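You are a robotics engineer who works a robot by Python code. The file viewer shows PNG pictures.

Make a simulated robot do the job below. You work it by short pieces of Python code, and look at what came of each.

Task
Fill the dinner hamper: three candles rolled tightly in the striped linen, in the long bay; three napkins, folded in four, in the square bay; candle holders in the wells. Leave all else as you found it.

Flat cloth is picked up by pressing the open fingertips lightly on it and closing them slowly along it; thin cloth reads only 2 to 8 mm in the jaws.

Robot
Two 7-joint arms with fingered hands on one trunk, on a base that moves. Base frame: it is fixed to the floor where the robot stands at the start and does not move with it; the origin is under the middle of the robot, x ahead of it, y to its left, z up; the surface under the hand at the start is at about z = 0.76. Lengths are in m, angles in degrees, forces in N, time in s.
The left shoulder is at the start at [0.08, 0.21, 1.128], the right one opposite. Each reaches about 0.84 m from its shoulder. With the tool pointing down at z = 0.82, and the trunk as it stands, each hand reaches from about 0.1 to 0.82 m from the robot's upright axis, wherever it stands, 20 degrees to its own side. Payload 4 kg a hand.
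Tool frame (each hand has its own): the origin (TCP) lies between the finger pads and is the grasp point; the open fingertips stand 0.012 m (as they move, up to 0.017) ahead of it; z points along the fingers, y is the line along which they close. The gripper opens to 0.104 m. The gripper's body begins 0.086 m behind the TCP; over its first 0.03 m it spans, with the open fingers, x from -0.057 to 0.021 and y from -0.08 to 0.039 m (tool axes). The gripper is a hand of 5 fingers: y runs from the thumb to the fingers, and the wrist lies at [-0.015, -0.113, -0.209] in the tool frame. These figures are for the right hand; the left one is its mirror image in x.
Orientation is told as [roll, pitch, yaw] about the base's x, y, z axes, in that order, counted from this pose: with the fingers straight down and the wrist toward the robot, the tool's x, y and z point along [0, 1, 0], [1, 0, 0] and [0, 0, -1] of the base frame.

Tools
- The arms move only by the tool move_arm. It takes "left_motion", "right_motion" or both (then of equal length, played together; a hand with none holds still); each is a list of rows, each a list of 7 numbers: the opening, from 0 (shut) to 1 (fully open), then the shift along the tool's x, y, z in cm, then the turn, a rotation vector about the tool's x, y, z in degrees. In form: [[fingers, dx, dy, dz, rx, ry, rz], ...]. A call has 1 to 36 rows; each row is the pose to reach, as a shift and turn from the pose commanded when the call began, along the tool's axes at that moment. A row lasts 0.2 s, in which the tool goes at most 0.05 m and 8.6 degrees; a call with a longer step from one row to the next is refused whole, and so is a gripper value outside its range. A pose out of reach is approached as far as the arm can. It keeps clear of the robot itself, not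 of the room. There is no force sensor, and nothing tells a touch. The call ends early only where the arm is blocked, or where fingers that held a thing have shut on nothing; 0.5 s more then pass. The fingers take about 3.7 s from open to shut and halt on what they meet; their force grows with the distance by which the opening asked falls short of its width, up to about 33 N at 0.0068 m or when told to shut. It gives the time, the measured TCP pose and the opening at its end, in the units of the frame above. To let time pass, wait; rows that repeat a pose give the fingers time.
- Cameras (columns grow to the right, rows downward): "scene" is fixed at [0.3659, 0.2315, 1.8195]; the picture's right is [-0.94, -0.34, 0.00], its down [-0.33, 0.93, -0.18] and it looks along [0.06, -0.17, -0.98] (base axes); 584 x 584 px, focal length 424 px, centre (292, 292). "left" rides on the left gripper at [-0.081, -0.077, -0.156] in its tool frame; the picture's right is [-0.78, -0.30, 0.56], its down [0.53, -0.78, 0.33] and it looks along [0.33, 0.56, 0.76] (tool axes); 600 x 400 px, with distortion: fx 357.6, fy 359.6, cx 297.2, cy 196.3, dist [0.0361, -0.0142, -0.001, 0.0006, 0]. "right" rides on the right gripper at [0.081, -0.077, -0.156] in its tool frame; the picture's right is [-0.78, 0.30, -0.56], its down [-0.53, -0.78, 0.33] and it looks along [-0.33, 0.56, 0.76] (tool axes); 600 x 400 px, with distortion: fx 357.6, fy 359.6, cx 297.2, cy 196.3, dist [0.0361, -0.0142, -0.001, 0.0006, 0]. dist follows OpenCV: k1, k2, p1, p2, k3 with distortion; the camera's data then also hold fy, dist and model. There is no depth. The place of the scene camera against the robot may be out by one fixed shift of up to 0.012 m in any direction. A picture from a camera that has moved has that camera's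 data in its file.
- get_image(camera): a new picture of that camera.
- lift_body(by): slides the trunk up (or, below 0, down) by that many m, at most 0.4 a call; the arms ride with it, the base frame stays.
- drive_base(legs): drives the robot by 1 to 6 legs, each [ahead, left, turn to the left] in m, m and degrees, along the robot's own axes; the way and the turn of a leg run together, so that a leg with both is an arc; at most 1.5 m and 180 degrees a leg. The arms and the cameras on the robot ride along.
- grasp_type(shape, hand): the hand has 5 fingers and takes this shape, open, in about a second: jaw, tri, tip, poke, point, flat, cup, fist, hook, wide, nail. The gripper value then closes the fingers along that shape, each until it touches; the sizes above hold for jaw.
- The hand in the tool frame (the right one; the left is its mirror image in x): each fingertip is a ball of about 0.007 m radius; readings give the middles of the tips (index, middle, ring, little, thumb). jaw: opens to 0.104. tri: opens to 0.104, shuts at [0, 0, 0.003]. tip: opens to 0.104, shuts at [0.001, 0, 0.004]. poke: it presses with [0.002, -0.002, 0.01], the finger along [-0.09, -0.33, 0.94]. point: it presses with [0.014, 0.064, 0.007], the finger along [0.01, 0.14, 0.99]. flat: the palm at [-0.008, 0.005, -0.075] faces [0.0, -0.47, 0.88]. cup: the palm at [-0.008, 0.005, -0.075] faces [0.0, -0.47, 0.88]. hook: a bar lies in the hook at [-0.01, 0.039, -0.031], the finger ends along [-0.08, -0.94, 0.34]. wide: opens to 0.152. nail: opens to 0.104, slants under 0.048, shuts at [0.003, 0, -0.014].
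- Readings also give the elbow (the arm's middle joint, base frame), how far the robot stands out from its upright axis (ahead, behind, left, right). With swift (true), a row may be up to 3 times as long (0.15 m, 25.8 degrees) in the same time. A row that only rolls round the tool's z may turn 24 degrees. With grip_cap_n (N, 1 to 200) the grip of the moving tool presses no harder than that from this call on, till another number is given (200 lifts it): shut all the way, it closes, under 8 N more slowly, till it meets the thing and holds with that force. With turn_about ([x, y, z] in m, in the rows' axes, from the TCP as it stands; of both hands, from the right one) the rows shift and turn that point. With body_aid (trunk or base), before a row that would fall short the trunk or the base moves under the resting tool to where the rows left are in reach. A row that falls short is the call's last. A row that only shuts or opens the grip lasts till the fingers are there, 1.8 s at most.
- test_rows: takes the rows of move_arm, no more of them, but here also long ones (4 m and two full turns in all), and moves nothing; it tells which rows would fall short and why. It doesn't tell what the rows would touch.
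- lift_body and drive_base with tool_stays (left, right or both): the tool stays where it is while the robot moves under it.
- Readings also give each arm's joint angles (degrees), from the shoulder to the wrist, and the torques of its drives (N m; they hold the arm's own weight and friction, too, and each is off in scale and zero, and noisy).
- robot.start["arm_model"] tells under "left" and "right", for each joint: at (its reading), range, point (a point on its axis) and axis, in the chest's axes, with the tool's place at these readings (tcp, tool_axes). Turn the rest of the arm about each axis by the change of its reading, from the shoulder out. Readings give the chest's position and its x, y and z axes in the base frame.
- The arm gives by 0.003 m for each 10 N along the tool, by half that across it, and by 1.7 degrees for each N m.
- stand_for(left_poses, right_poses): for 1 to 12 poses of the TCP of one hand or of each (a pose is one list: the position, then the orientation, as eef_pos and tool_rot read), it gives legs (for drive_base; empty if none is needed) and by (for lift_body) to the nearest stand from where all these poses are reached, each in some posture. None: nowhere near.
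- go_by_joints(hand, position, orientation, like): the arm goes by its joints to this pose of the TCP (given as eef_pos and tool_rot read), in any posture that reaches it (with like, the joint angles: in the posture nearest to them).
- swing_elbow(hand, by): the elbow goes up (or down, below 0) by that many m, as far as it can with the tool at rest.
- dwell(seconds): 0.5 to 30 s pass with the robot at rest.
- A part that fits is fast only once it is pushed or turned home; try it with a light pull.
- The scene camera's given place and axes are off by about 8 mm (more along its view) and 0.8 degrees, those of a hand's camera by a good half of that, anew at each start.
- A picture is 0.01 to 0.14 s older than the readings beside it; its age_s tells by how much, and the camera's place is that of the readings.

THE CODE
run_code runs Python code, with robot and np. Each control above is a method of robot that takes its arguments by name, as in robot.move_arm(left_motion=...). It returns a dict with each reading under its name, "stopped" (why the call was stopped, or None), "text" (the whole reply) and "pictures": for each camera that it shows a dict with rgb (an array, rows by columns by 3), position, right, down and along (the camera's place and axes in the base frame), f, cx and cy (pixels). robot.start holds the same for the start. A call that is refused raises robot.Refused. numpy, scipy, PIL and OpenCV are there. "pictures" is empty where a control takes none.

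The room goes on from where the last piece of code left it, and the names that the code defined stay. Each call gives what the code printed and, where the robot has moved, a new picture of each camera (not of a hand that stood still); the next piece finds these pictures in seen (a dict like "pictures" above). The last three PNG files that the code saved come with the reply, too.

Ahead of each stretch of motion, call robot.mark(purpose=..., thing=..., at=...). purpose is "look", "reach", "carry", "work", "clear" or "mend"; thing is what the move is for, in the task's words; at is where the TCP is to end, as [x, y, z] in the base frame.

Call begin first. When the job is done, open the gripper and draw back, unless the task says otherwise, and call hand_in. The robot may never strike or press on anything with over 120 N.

Request:
begin()

```text
The code runs in /workdir/runs/start0.
time_s: 0.0
left_eef_pos: [0.3997, 0.5642, 0.9322]
left_tool_rot: [-0.1, 0.0, -0.1]
left_finger_gap: 0.1035
left_shape: jaw
left_fingertips: [[-0.0064, 0.0569, 0.003], [0.0114, 0.0593, 0.0041], [0.0272, 0.0595, 0.0003], [0.0429, 0.0573, -0.0194], [0.0001, -0.0592, 0.0024]]
left_joint angles: [84.5, 56.7, -36.8, 83.3, 59.9, -95.3, -28.5]
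left_joint torques: [-0.41, 10.85, 3.98, 5.24, 0.42, 0.79, -0.04]
left_elbow: [0.091, 0.452, 0.95]
right_eef_pos: [0.5392, -0.2257, 0.9927]
right_tool_rot: [0.2, 0.2, 0.1]
right_finger_gap: 0.1037
right_shape: jaw
right_fingertips: [[0.0056, 0.0591, 0.0021], [-0.0111, 0.0593, 0.0041], [-0.0275, 0.0588, 0.0002], [-0.0438, 0.0571, -0.0183], [-0.0007, -0.0586, 0.0024]]
right_joint angles: [44.7, 70.4, -53.7, 100.3, 48.6, -98.0, 33.5]
right_joint torques: [-0.37, 9.2, 4.67, 1.43, -0.49, 0.62, -0.09]
right_elbow: [0.267, -0.417, 1.016]
trunk travel left (down, up): [-0.503, 0.337]
robot x, y, heading: [0.0015, 0.0015, -0.1]
stands out: [0.62, 0.27, 0.63, 0.49]
chest position: [0.0025, 0.0008, 1.1277]
chest axes: [[1.0, 0.0, -0.0022], [0.0, 1.0, -0.0007], [0.0022, 0.0007, 1.0]]
at 0 s; pictures: scene, right, left
```

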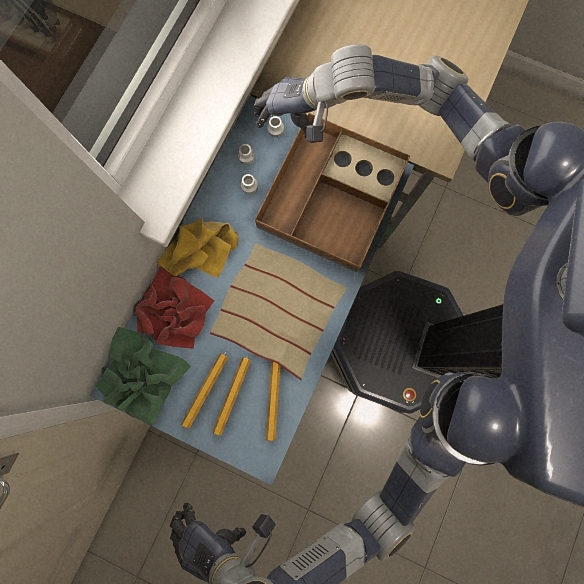

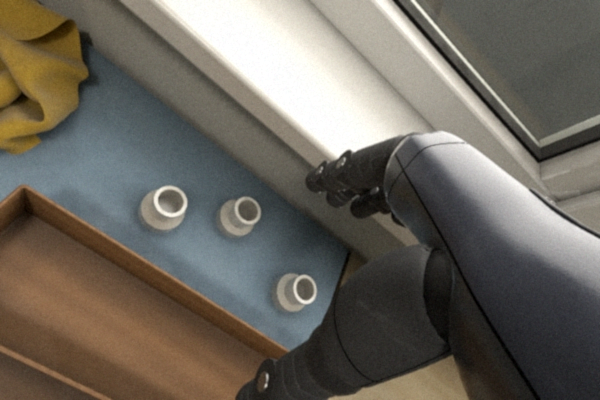

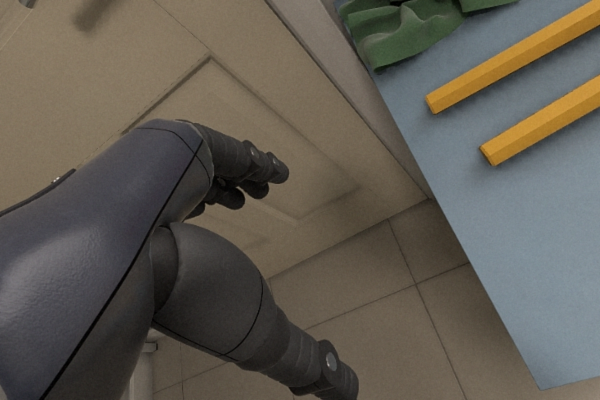

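```python
import numpy as np, cv2, json
from PIL import Image
S=robot.start
print(S.keys())
for k,v in S['pictures'].items():
    print(k,{a:(b if a!='rgb' else b.shape) for a,b in v.items()})
print(S['arm_model'])
print(S['text'])
im=S['pictures']['scene']['rgb']
Image.fromarray(im[90:500,80:440]).resize((1080,1230),Image.LANCZOS).save('s.png')
```

```text
dict_keys(['stopped', 'text', 'time_s', 'left_eef_pos', 'left_tool_rot', 'left_finger_gap', 'left_shape', 'left_fingertips', 'left_joint angles', 'left_joint torques', 'left_elbow', 'right_eef_pos', 'right_tool_rot', 'right_finger_gap', 'right_shape', 'right_fingertips', 'right_joint angles', 'right_joint torques', 'right_elbow', 'trunk travel left (down, up)', 'robot x, y, heading', 'stands out', 'chest position', 'chest axes', 'pictures', 'arm_model'])
scene {'position': array([0.3659, 0.2315, 1.8195]), 'right': array([-0.9418, -0.3362,  0.    ]), 'down': array([-0.3307,  0.9265, -0.1794]), 'along': array([ 0.0603, -0.169 , -0.9838]), 'f': 424.1, 'cx': 292.0, 'cy': 292.0, 'age_s': 0.043, 'rgb': (584, 584, 3)}
right {'position': array([ 0.4622, -0.1445,  1.1487]), 'right': array([ 0.2991, -0.7776,  0.5531]), 'down': array([-0.7776, -0.5346, -0.331 ]), 'along': array([ 0.5531, -0.3311, -0.7645]), 'f': 357.6, 'cx': 297.2, 'cy': 196.3, 'fy': 359.6, 'dist': array([ 0.0361, -0.0142, -0.001 ,  0.0006,  0.    ]), 'model': 'radial', 'age_s': 0.016, 'rgb': (400, 600, 3)}
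left {'position': array([0.3225, 0.4839, 1.088 ]), 'right': array([-0.2975, -0.7762, -0.5558]), 'down': array([-0.7763,  0.5356, -0.3324]), 'along': array([ 0.5558,  0.3326, -0.7619]), 'f': 357.6, 'cx': 297.2, 'cy': 196.3, 'fy': 359.6, 'dist': array([ 0.0361, -0.0142, -0.001 ,  0.0006,  0.    ]), 'model': 'radial', 'age_s': 0.045, 'rgb': (400, 600, 3)}
{'left': {'at': [84.51, 56.71, -36.75, 83.31, 59.91, -95.33, -28.51], 'range': [[-107.0, 107.0], [-66.0, 124.0], [-147.0, 147.0], [2.0, 147.0], [-164.0, 164.0], [-115.0, 115.0], [-172.0, 172.0]], 'point': [[0.0774, 0.2091, 0.0704], [0.0775, 0.2092, 0.0004], [0.0848, 0.2841, -0.0489], [0.0891, 0.4513, -0.1774], [0.1506, 0.4812, -0.1071], [0.2814, 0.578, 0.0159], [0.3237, 0.5779, -0.0398]], 'axis': [[-0.0022, -0.0007, 1.0], [0.9954, -0.0957, 0.0021], [-0.0812, -0.8325, 0.5481], [0.7673, -0.4032, -0.4988], [-0.6413, -0.4743, -0.6031], [0.379, -0.8793, 0.2886], [-0.6047, 0.0008, 0.7965]], 'slides': [False, False, False, False, False, False, False], 'tcp': [0.3956, 0.5628, -0.1929], 'tool_axes': [[0.0013, 1.0, 0.0], [1.0, -0.0013, 0.0036], [0.0036, 0.0, -1.0]]}, 'right': {'at': [44.65, 70.36, -53.67, 100.34, 48.65, -98.02, 33.5], 'range': [[-107.0, 107.0], [-66.0, 124.0], [-147.0, 147.0], [2.0, 147.0], [-164.0, 164.0], [-115.0, 115.0], [-172.0, 172.0]], 'point': [[0.0774, -0.2109, 0.0701], [0.0775, -0.2108, 0.0001], [0.1379, -0.2704, -0.03], [0.2646, -0.418, -0.1116], [0.304, -0.3542, -0.0484], [0.4213, -0.2431, 0.0763], [0.4634, -0.2429, 0.0204]], 'axis': [[0.0022, 0.0007, -1.0], [-0.7028, -0.7114, -0.0021], [0.6707, -0.6617, -0.3351], [-0.2254, -0.6123, 0.7578], [0.5747, 0.5445, 0.6109], [0.4416, -0.8348, 0.3287], [0.6021, 0.0041, -0.7984]], 'slides': [False, False, False, False, False, False, False], 'tcp': [0.5348, -0.2271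, -0.1329], 'tool_axes': [[-0.0011, 1.0, 0.0043], [1.0, 0.0011, 0.0004], [0.0004, 0.0043, -1.0]]}}
time_s: 0.0
left_eef_pos: [0.3997, 0.5642, 0.9322]
left_tool_rot: [-0.1, 0.0, -0.1]
left_finger_gap: 0.1035
left_shape: jaw
left_fingertips: [[-0.0064, 0.0569, 0.003], [0.0114, 0.0593, 0.0041], [0.0272, 0.0595, 0.0003], [0.0429, 0.0573, -0.0194], [0.0001, -0.0592, 0.0024]]
left_joint angles: [84.5, 56.7, -36.8, 83.3, 59.9, -95.3, -28.5]
left_joint torques: [-0.41, 10.85, 3.98, 5.24, 0.42, 0.79, -0.04]
left_elbow: [0.091, 0.452, 0.95]
right_eef_pos: [0.5392, -0.2257, 0.9927]
right_tool_rot: [0.2, 0.2, 0.1]
right_finger_gap: 0.1037
right_shape: jaw
right_fingertips: [[0.0056, 0.0591, 0.0021], [-0.0111, 0.0593, 0.0041], [-0.0275, 0.0588, 0.0002], [-0.0438, 0.0571, -0.0183], [-0.0007, -0.0586, 0.0024]]
right_joint angles: [44.7, 70.4, -53.7, 100.3, 48.6, -98.0, 33.5]
right_joint torques: [-0.37, 9.2, 4.67, 1.43, -0.49, 0.62, -0.09]
right_elbow: [0.267, -0.417, 1.016]
trunk travel left (down, up): [-0.503, 0.337]
robot x, y, heading: [0.0015, 0.0015, -0.1]
stands out: [0.62, 0.27, 0.63, 0.49]
chest position: [0.0025, 0.0008, 1.1277]
chest axes: [[1.0, 0.0, -0.0022], [0.0, 1.0, -0.0007], [0.0022, 0.0007, 1.0]]
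at 0 s; pictures: s.png
```

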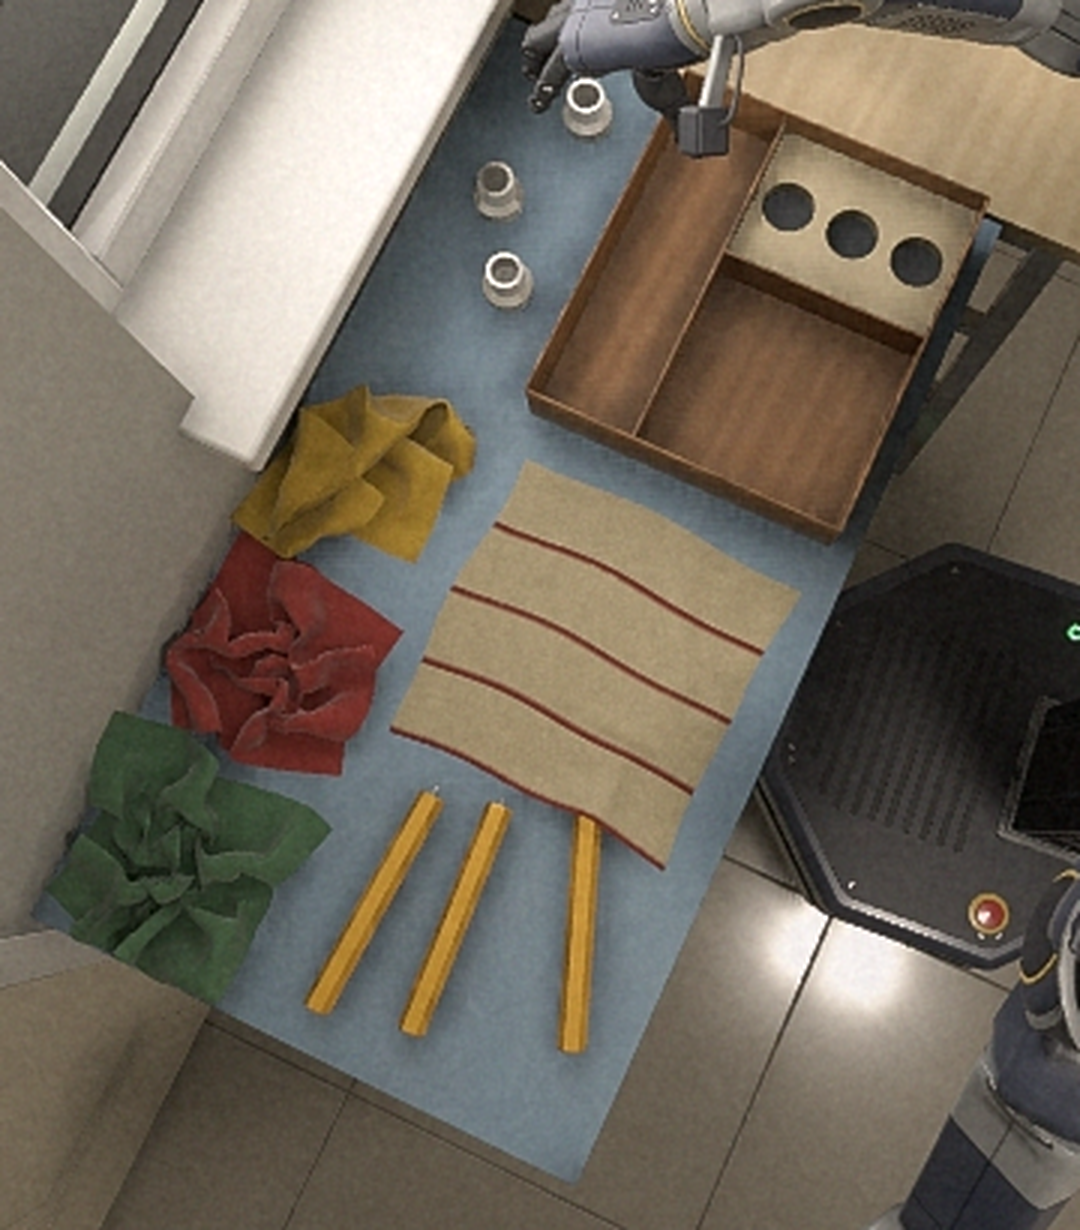

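```python
import time
from scipy.spatial.transform import Rotation as Rot
np.set_printoptions(precision=4,suppress=True,linewidth=160)
def ray(c,u,v):
    fy=c.get('fy',c['f'])
    if 'dist' in c:
        K=np.array([[c['f'],0,c['cx']],[0,fy,c['cy']],[0,0,1]])
        x,y=cv2.undistortPoints(np.array([[[u,v]]],float),K,np.array(c['dist']))[0,0]
    else:
        x,y=(u-c['cx'])/c['f'],(v-c['cy'])/fy
    d=x*np.array(c['right'])+y*np.array(c['down'])+np.array(c['along'])
    return np.array(c['position'],float),d/np.linalg.norm(d)
def bp(c,u,v,z=0.76):
    o,d=ray(c,u,v); return o+d*(z-o[2])/d[2]
def proj(c,P):
    P=np.asarray(P,float); q=P-np.array(c['position'])
    X=q@np.array(c['right']);Y=q@np.array(c['down']);Z=q@np.array(c['along'])
    Zs=np.where(Z>1e-3,Z,1e-3)
    x=X/Zs;y=Y/Zs
    if 'dist' in c:
        k1,k2,p1,p2,k3=c['dist'];r2=np.minimum(x*x+y*y,2.5)
        f=1+k1*r2+k2*r2*r2
        x,y=x*f+2*p1*x*y+p2*(r2+2*x*x),y*f+p1*(r2+2*y*y)+2*p2*x*y
    return np.stack([x*c['f']+c['cx'],y*c.get('fy',c['f'])+c['cy']],-1)
def tri(obs):
    A=np.zeros((3,3));b=np.zeros(3);R=[]
    for c,u,v in obs:
        o,d=ray(c,u,v);M=np.eye(3)-np.outer(d,d);A+=M;b+=M@o;R.append((o,M))
    p=np.linalg.solve(A,b);return p,[float(np.linalg.norm(M@(p-o))) for o,M in R]
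def ortho(c,x0=0.15,x1=0.85,y0=-0.40,y1=0.65,z=0.76,s=1200,name=None,grid=0.05,gain=1.0):
    # picture up = +x, picture left = +y
    W=int((y1-y0)*s);H=int((x1-x0)*s)
    ys=y1-(np.arange(W)+.5)/s;xs=x1-(np.arange(H)+.5)/s
    Y,X=np.meshgrid(ys,xs)
    uv=proj(c,np.stack([X,Y,np.full_like(X,z)],-1)).astype(np.float32)
    im=cv2.remap(c['rgb'],uv[...,0],uv[...,1],cv2.INTER_CUBIC)
    im=np.clip(im.astype(float)*gain,0,255).astype(np.uint8)
    if grid:
        ov=im.copy()
        for x in np.arange(np.ceil(x0/grid-1e-6)*grid,x1,grid):
            r=int((x1-x)*s);cv2.line(ov,(0,r),(W,r),(255,255,255),1)
        for y in np.arange(np.ceil(y0/grid-1e-6)*grid,y1,grid):
            q=int((y1-y)*s);cv2.line(ov,(q,0),(q,H),(255,255,255),1)
        im=cv2.addWeighted(ov,.3,im,.7,0)
        for x in np.arange(np.ceil(x0/grid-1e-6)*grid,x1,grid):
            r=int((x1-x)*s);cv2.putText(im,'%.2f'%x,(2,r-2),0,.42,(0,255,255),1)
        for y in np.arange(np.ceil(y0/grid-1e-6)*grid,y1,grid):
            q=int((y1-y)*s);cv2.putText(im,'%.2f'%y,(q+2,12),0,.42,(0,255,255),1)
    if name: Image.fromarray(im).save(name)
    return im
def crop(c,u0,v0,u1,v1,k,name,gain=1.0):
    im=Image.fromarray(np.clip(c['rgb'][v0:v1,u0:u1]*float(gain),0,255).astype(np.uint8)).resize(((u1-u0)*k,(v1-v0)*k),Image.BICUBIC);im.save(name)
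P0=S['pictures']
ortho(P0['scene'],name='o.png',s=1400,gain=1.3);
ortho(P0['right'],0.35,0.85,-0.4,0.2,name='or.png',s=1600);
ortho(P0['left'],0.25,0.85,0.15,0.65,name='ol.png',s=1600,gain=1.3);
```

```text
at 0 s; pictures: o.png, or.png, ol.png
```

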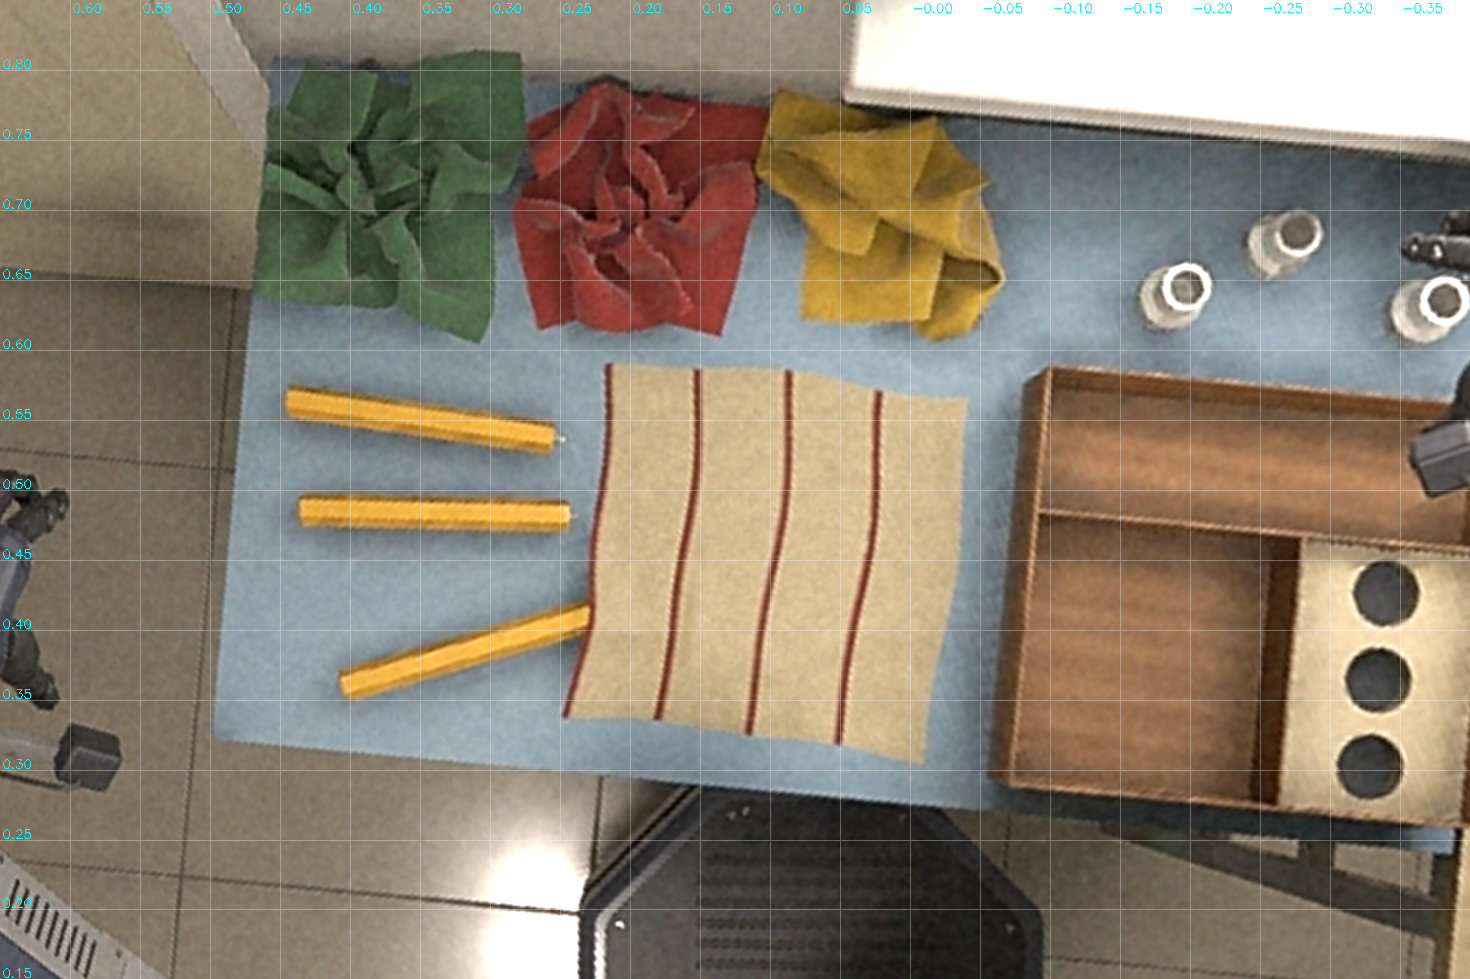

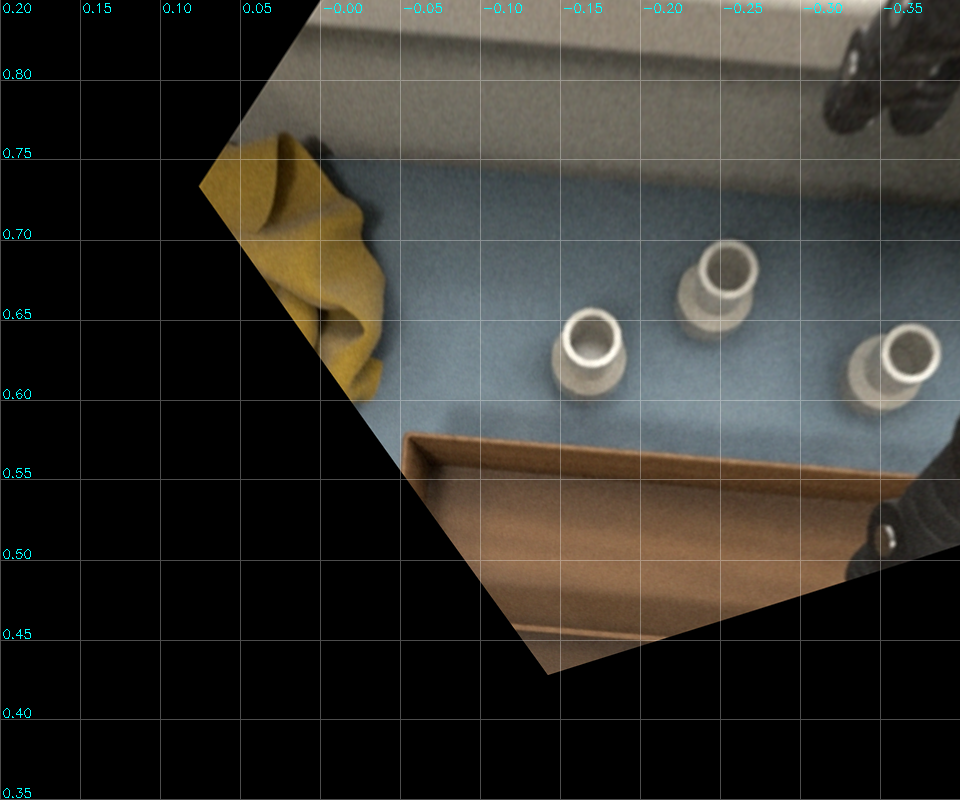

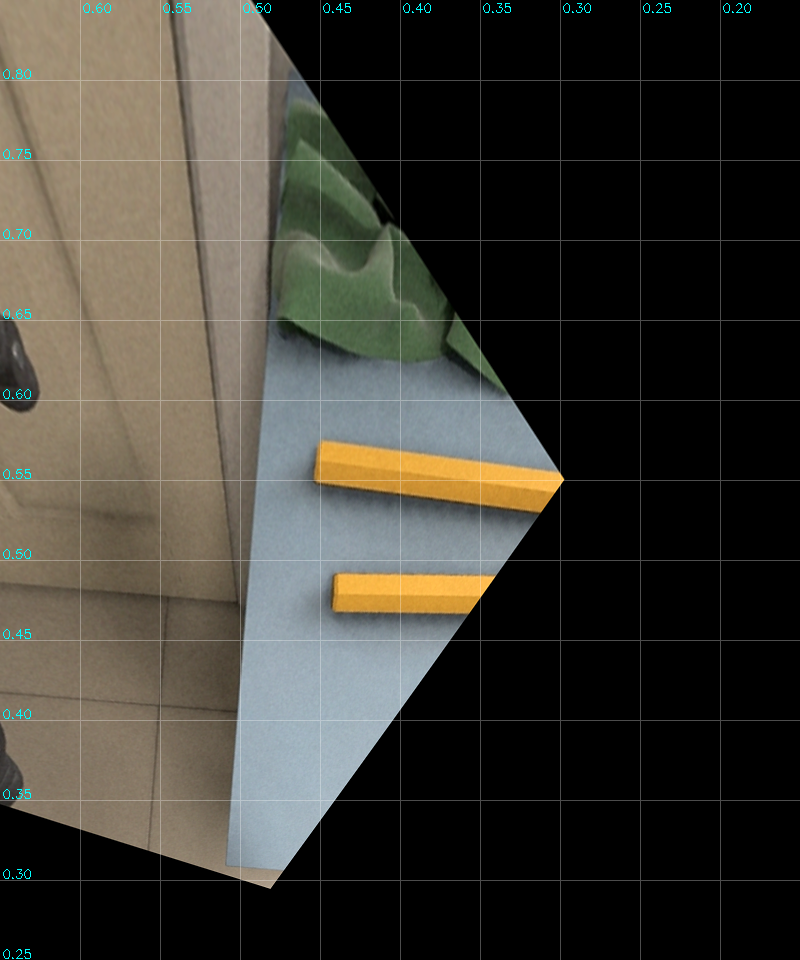

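```python
R0=np.array([[0,1,0],[1,0,0],[0,0,-1.]]).T
def RM(rpy): return Rot.from_euler('xyz',rpy,degrees=True).as_matrix()@R0
def RPY(R): return Rot.from_matrix(R@R0.T).as_euler('xyz',degrees=True)
GMAX={'left':0.104,'right':0.104}
CMD={h:np.r_[S[h+'_eef_pos'],S[h+'_tool_rot'],0.104] for h in('left','right')}
LAST=S; LOG=[]
def W(p,rpy,g,v=None,n=None): return dict(q=np.r_[p,rpy,g].astype(float),v=v,n=n)
def plan(wl,wr,v=0.18,w=35.,gs=0.028,sm=0.4,start=None):
    st=start or CMD
    hs={h:x for h,x in(('left',wl),('right',wr)) if x}
    n=len(next(iter(hs.values())));T=[0.]
    Q={h:[st[h].copy()]+[a['q'] for a in x] for h,x in hs.items()}
    for i in range(n):
        t=0.05
        for h,x in hs.items():
            a,b=Q[h][i],Q[h][i+1];vv=x[i]['v'] or v
            ang=np.degrees(Rot.from_matrix(RM(a[3:6]).T@RM(b[3:6])).magnitude())
            t=max(t,np.linalg.norm(b[:3]-a[:3])/vv,ang/w,abs(b[6]-a[6])/gs,(x[i]['n'] or 0)*0.2)
        T.append(T[-1]+t)
    T=np.array(T);N=int(np.ceil((T[-1]+sm)/0.2-1e-6));T*= (N*0.2-sm)/T[-1]
    out={}
    for h in hs:
        q=np.array(Q[h]);rows=[]
        for k in range(1,N+1):
            ts=k*0.2-np.linspace(0,sm,9)
            rows.append([np.interp(ts,T,q[:,j]).mean() for j in range(7)])
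        out[h]=np.array(rows)
    return out
def torows(h,qs,q0=None):
    q0=CMD[h] if q0 is None else q0
    Ra=RM(q0[3:6]);rows=[]
    for q in qs:
        d=Ra.T@(q[:3]-q0[:3])*100;rv=np.degrees(Rot.from_matrix(Ra.T@RM(q[3:6])).as_rotvec())
        rows.append([float(np.clip(q[6]/GMAX[h],0,1))]+[float(a) for a in np.r_[d,rv]])
    return rows
def rep(r,hs=('left','right')):
    for h in hs:
        p=np.array(r[h+'_eef_pos'])
        print(h,'pos',p,'rot',r[h+'_tool_rot'],'gap',r[h+'_finger_gap'],'err mm',np.round((p-CMD[h][:3])*1000,1),'\n   J',r[h+'_joint angles'],'T',r[h+'_joint torques'])
    print('t',r['time_s'],'stopped',r['stopped'])
def play(tr,quiet=False,**kw):
    global LAST
    N=len(next(iter(tr.values())));k=0
    nch=int(np.ceil(N/36));sz=int(np.ceil(N/nch))
    while k<N:
        a={h+'_motion':torows(h,tr[h][k:k+sz]) for h in tr}
        r=robot.move_arm(**a,**kw);LAST=r
        for h in tr: CMD[h]=tr[h][k:k+sz][-1].copy()
        k+=sz
        if r['stopped']:
            print('STOPPED',r['text']);break
    if not quiet: rep(r,tr.keys())
    return r
def go(L=None,R=None,v=0.18,w=35.,gs=0.028,sm=0.4,quiet=False,**kw):
    return play(plan(L,R,v,w,gs,sm),quiet,**kw)
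def test(L=None,R=None):
    a={}
    for h,x in(('left',L),('right',R)):
        if x: a[h+'_motion']=torows(h,[b['q'] for b in x])
    r=robot.test_rows(**a);print(r['text']);return r
def snap(*cams):
    o={}
    for c in cams:
        p=robot.get_image(camera=c)['pictures'][c];o[c]=p
        if c!='scene': p['tcp']=np.r_[LAST[c+'_eef_pos'],LAST[c+'_tool_rot']];p['tips']=np.array(LAST[c+'_fingertips'])
    LOG.append(o);return o
crop(P0['left'],340,0,600,200,5,'a.png',1.2)
crop(P0['scene'],170,230,360,450,5,'b.png',1.2)
r=robot.get_image(camera='scene');print(r.keys(), r['text'])
print(np.abs(r['pictures']['scene']['rgb'].astype(float)-P0['scene']['rgb']).mean())
```

```text
dict_keys(['stopped', 'text', 'taken', 'pictures']) taken
2.8937867486082443
at 0 s; pictures: a.png, b.png
```

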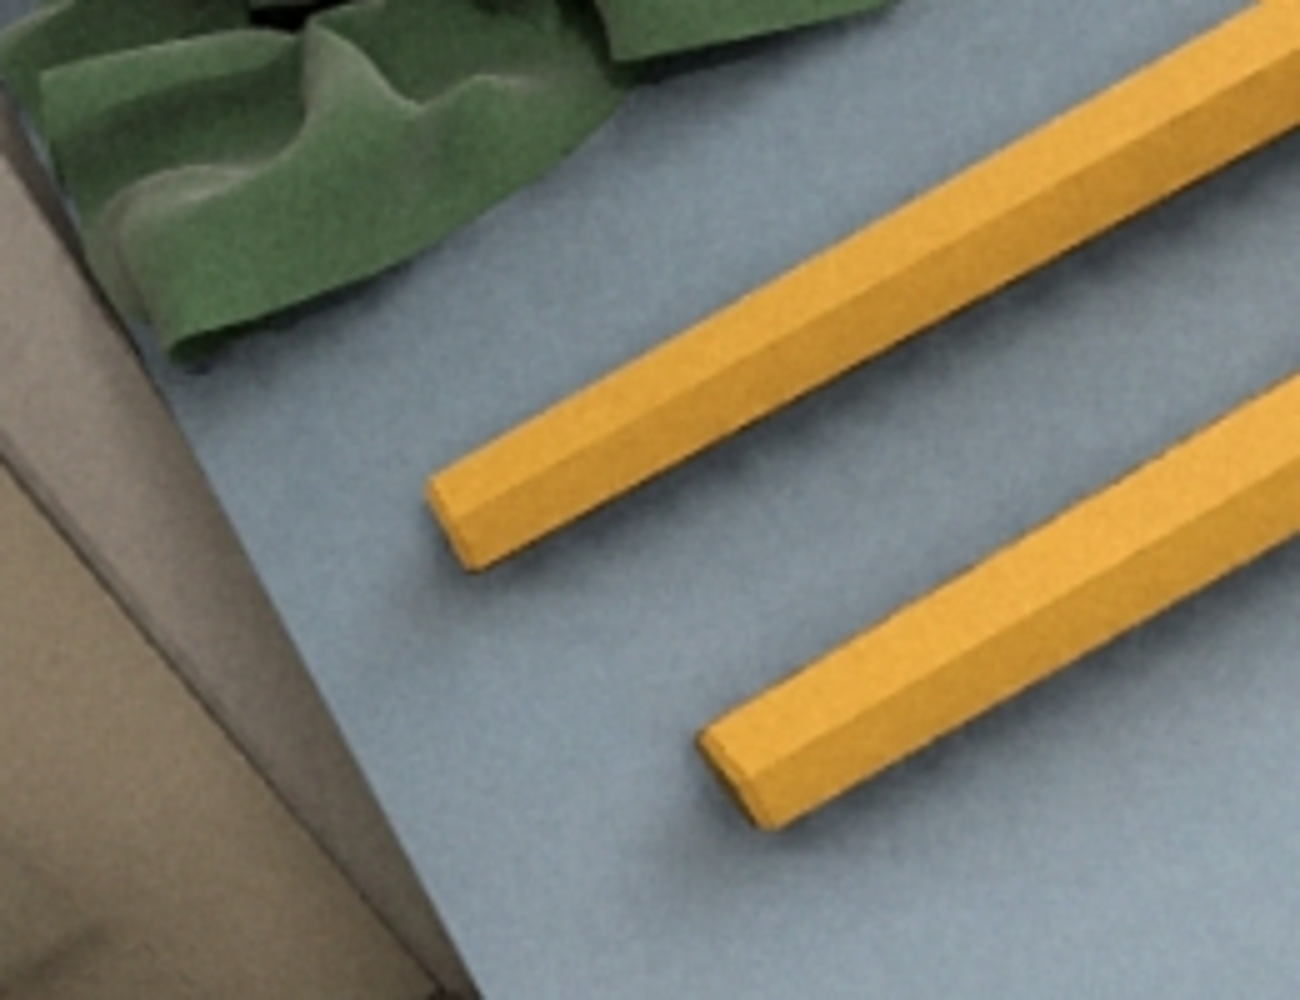

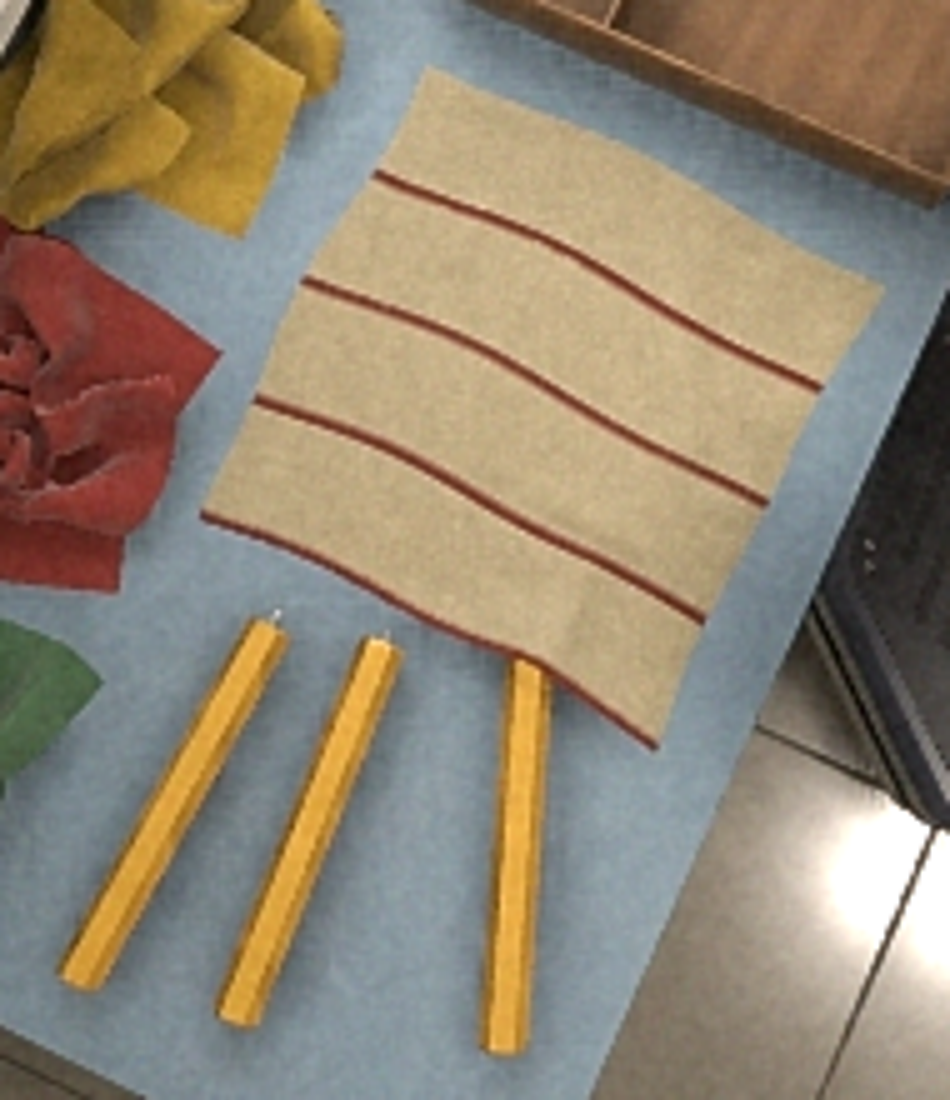

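```python
def snap(*cams,n=4):
    o={}
    for c in cams:
        ps=[robot.get_image(camera=c)['pictures'][c] for i in range(n)]
        p=dict(ps[-1]);p['rgb']=np.round(np.mean([a['rgb'] for a in ps],0)).astype(np.uint8);o[c]=p
        if c!='scene': p['tcp']=np.r_[LAST[c+'_eef_pos'],LAST[c+'_tool_rot']];p['tips']=np.array(LAST[c+'_fingertips'])
    LOG.append(o);return o
A0=snap('scene','left','right',n=8)
robot.mark(purpose='reach',thing='two candles',at=[0.513,0.342,0.775])
go(L=[W([0.505,0.36,0.88],[0,0,-5],0.104),W([0.513,0.342,0.83],[0,0,-5],0.104,v=0.12)])
A1=snap('scene','left')
ortho(A1['left'],0.3,0.85,0.0,0.55,name='ol.png',s=2000,gain=1.2);
Image.fromarray(A1['left']['rgb']).resize((1200,800),Image.BICUBIC).save('a.png')
```

```text
left pos [0.5127 0.3417 0.8302] rot [0.3, 0.0, -5.0] gap 0.1035 err mm [-0.3 -0.3  0.2] 
   J [64.6, 38.4, -53.6, 97.7, 37.3, -81.0, -4.5] T [-0.66, 7.74, 3.57, 6.75, 0.04, 0.82, 0.0]
t 3.0 stopped None
at 3 s; pictures: scene, left, ol.png, a.png
```

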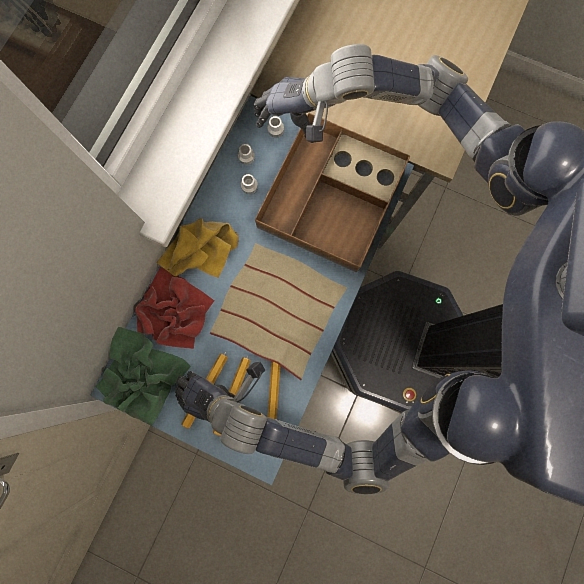

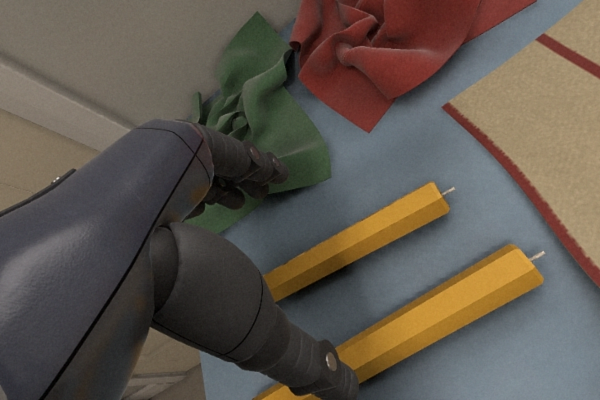

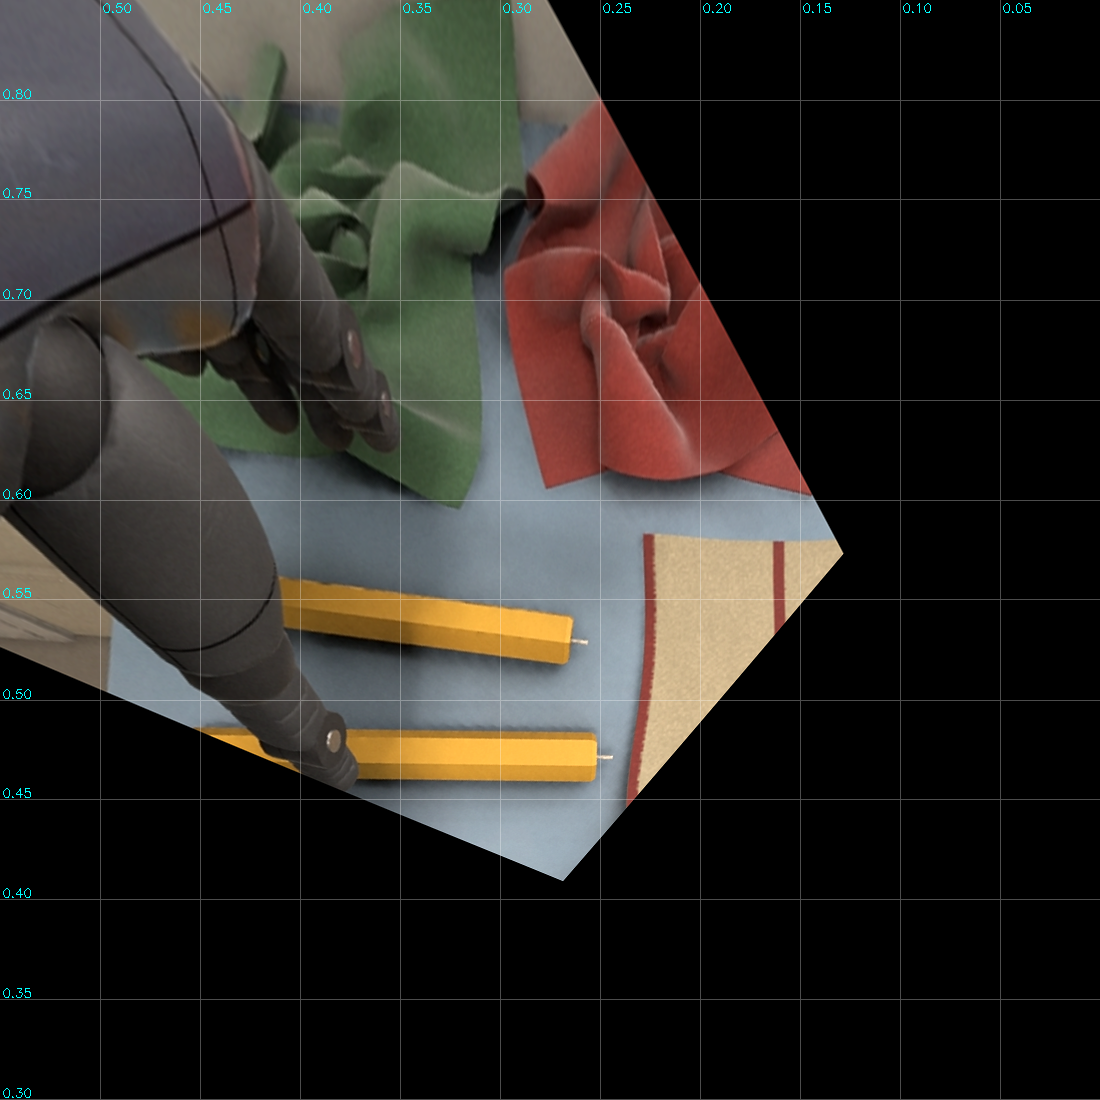

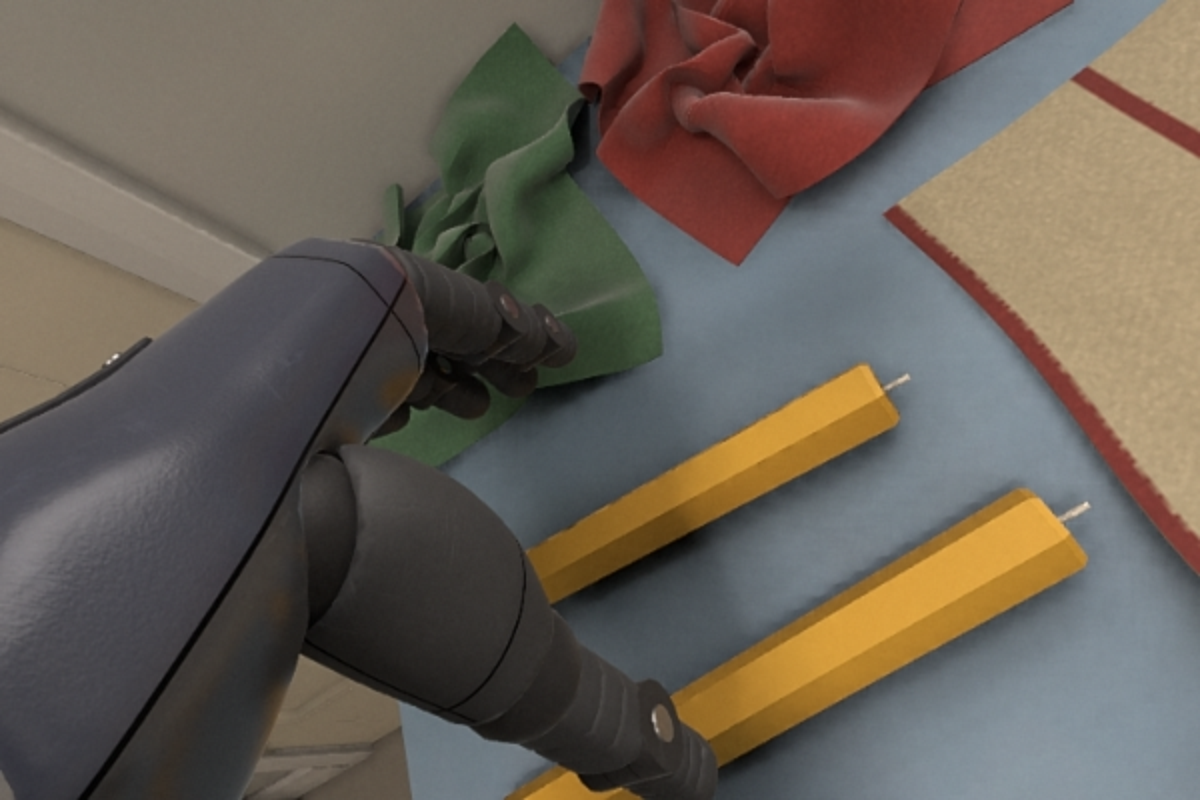

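```python
def tipsW(c):
    return c['tcp'][:3]+c['tips']@RM(c['tcp'][3:6]).T
def overlay(c,pts,box,k,name,rad=0.007,gain=1.8):
    u0,v0,u1,v1=box
    im=np.array(Image.fromarray(np.clip(c['rgb'][v0:v1,u0:u1]*float(gain),0,255).astype(np.uint8)).resize(((u1-u0)*k,(v1-v0)*k),Image.BICUBIC))
    for P in pts:
        uv=proj(c,P);Z=(np.array(P)-c['position'])@c['along']
        cc=(int((uv[0]-u0+.5)*k),int((uv[1]-v0+.5)*k))
        cv2.circle(im,cc,max(2,int(rad*c['f']/Z*k)),(0,255,0),1);cv2.circle(im,cc,2,(255,0,0),-1)
    Image.fromarray(im).save(name)
overlay(A0['left'],tipsW(A0['left']),(170,120,400,400),4,'a.png',gain=2.2)
overlay(A0['right'],tipsW(A0['right']),(200,120,430,400),4,'b.png',gain=2.2)
overlay(A1['scene'],list(tipsW(A1['left']))+[A1['left']['position']],(160,330,300,450),8,'c.png')
for h in('left','right'):
    c=A0[h];R=RM(c['tcp'][3:6]);print(h,R.T@(c['position']-c['tcp'][:3]),R.T@c['right'],R.T@c['down'],R.T@c['along'])
```

```text
left [-0.0807 -0.0771 -0.1557] [-0.7757 -0.2961  0.5572] [ 0.5348 -0.7772  0.3315] [0.3349 0.5552 0.7613]
right [ 0.0819 -0.0774 -0.1554] [-0.7762  0.2958 -0.5568] [-0.5344 -0.7774  0.3319] [-0.3347  0.5552  0.7614]
at 3 s; pictures: a.png, b.png, c.png
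```

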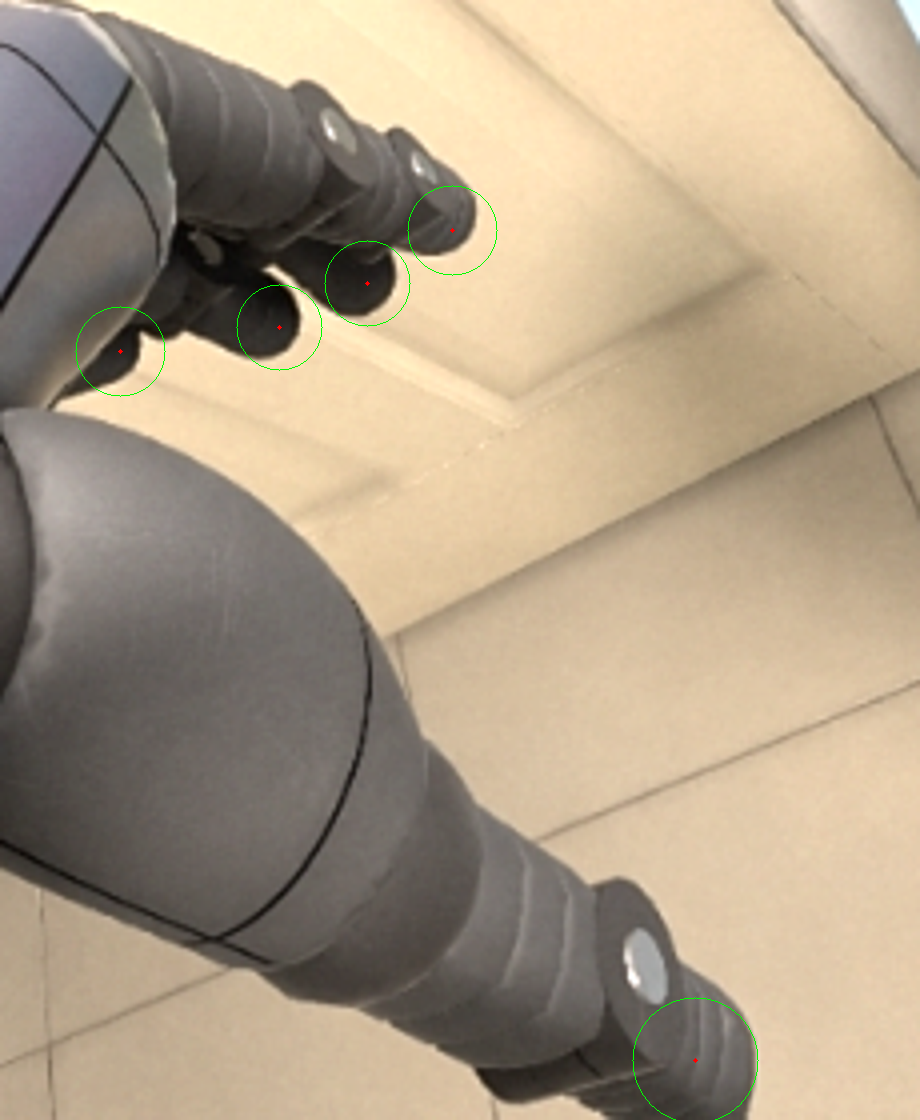

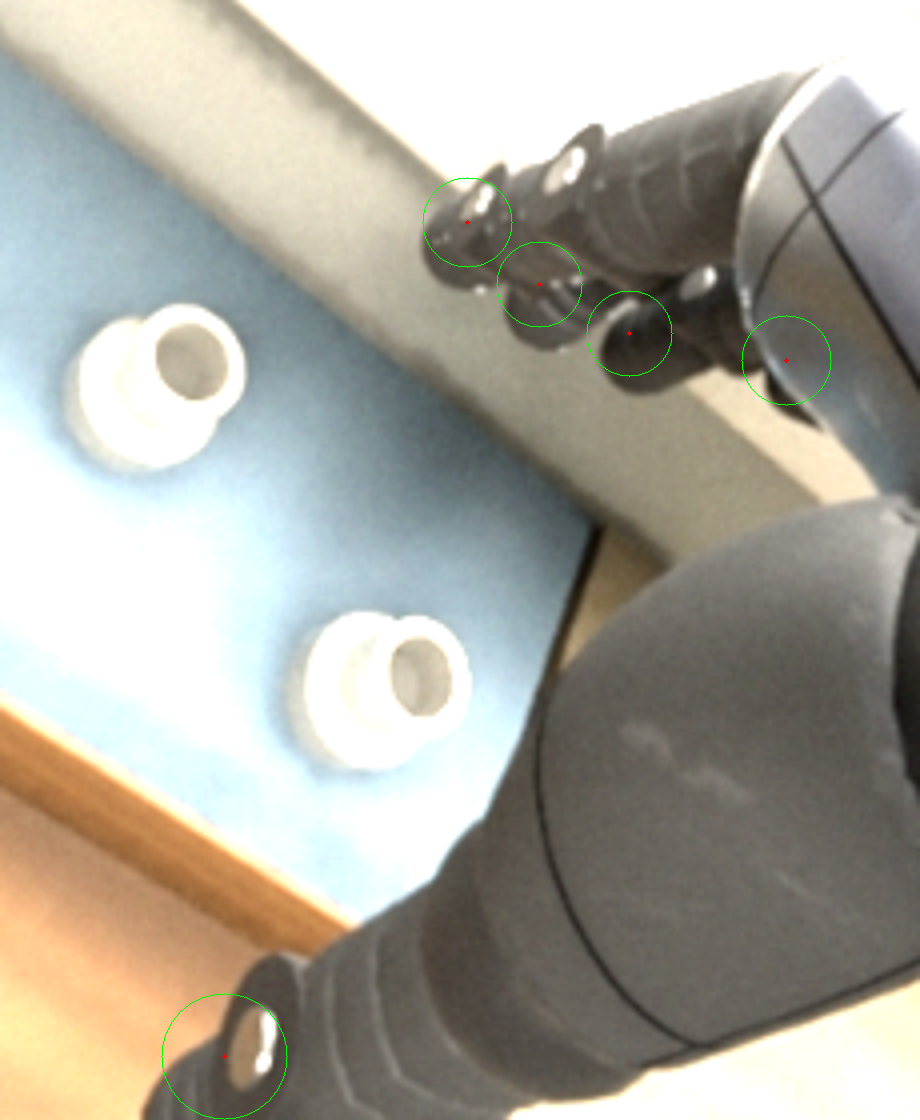

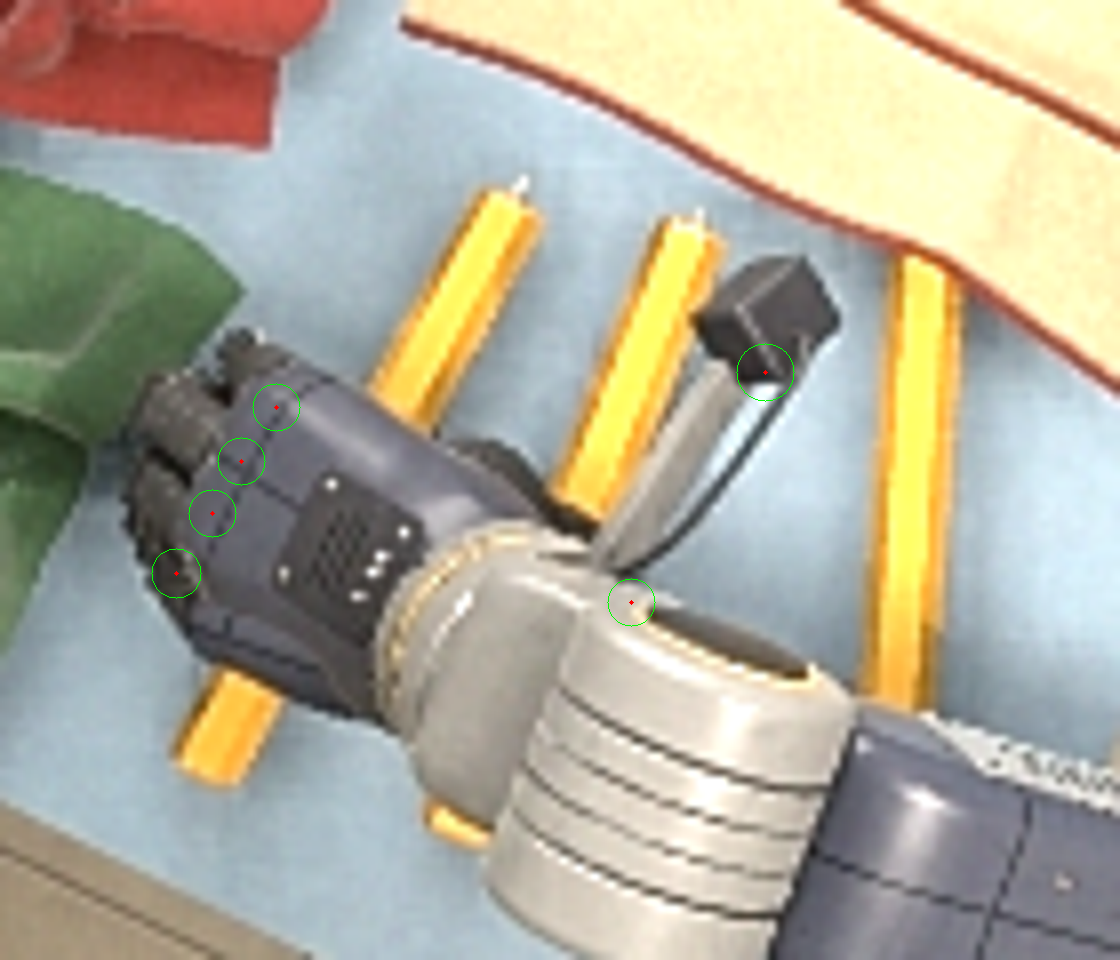

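```python
def gcrop(c,box,k,name=None,gain=1.0,step=10):
    u0,v0,u1,v1=box
    im=cv2.resize(np.clip(c['rgb'][v0:v1,u0:u1]*float(gain),0,255).astype(np.uint8),None,fx=k,fy=k,interpolation=cv2.INTER_CUBIC)
    ov=im.copy()
    for u in range(-(-u0//step)*step,u1,step):
        q=int((u-u0+.5)*k);cv2.line(ov,(q,0),(q,im.shape[0]),(255,255,255),1)
    for v in range(-(-v0//step)*step,v1,step):
        q=int((v-v0+.5)*k);cv2.line(ov,(0,q),(im.shape[1],q),(255,255,255),1)
    im=cv2.addWeighted(ov,.18,im,.82,0)
    for u in range(-(-u0//step)*step,u1,step): cv2.putText(im,str(u),(int((u-u0+.5)*k)+2,12),0,.4,(0,255,255),1)
    for v in range(-(-v0//step)*step,v1,step): cv2.putText(im,str(v),(2,int((v-v0+.5)*k)-2),0,.4,(0,255,255),1)
    if name: Image.fromarray(im).save(name)
    return im
gcrop(A0['scene'],(150,290,300,495),7,'a.png',1.3);
gcrop(A0['scene'],(200,100,420,290),6,'b.png',1.2);
gcrop(A0['right'],(0,130,380,370),4,'c.png',1.0,20);
```

```text
at 3 s; pictures: a.png, b.png, c.png
```

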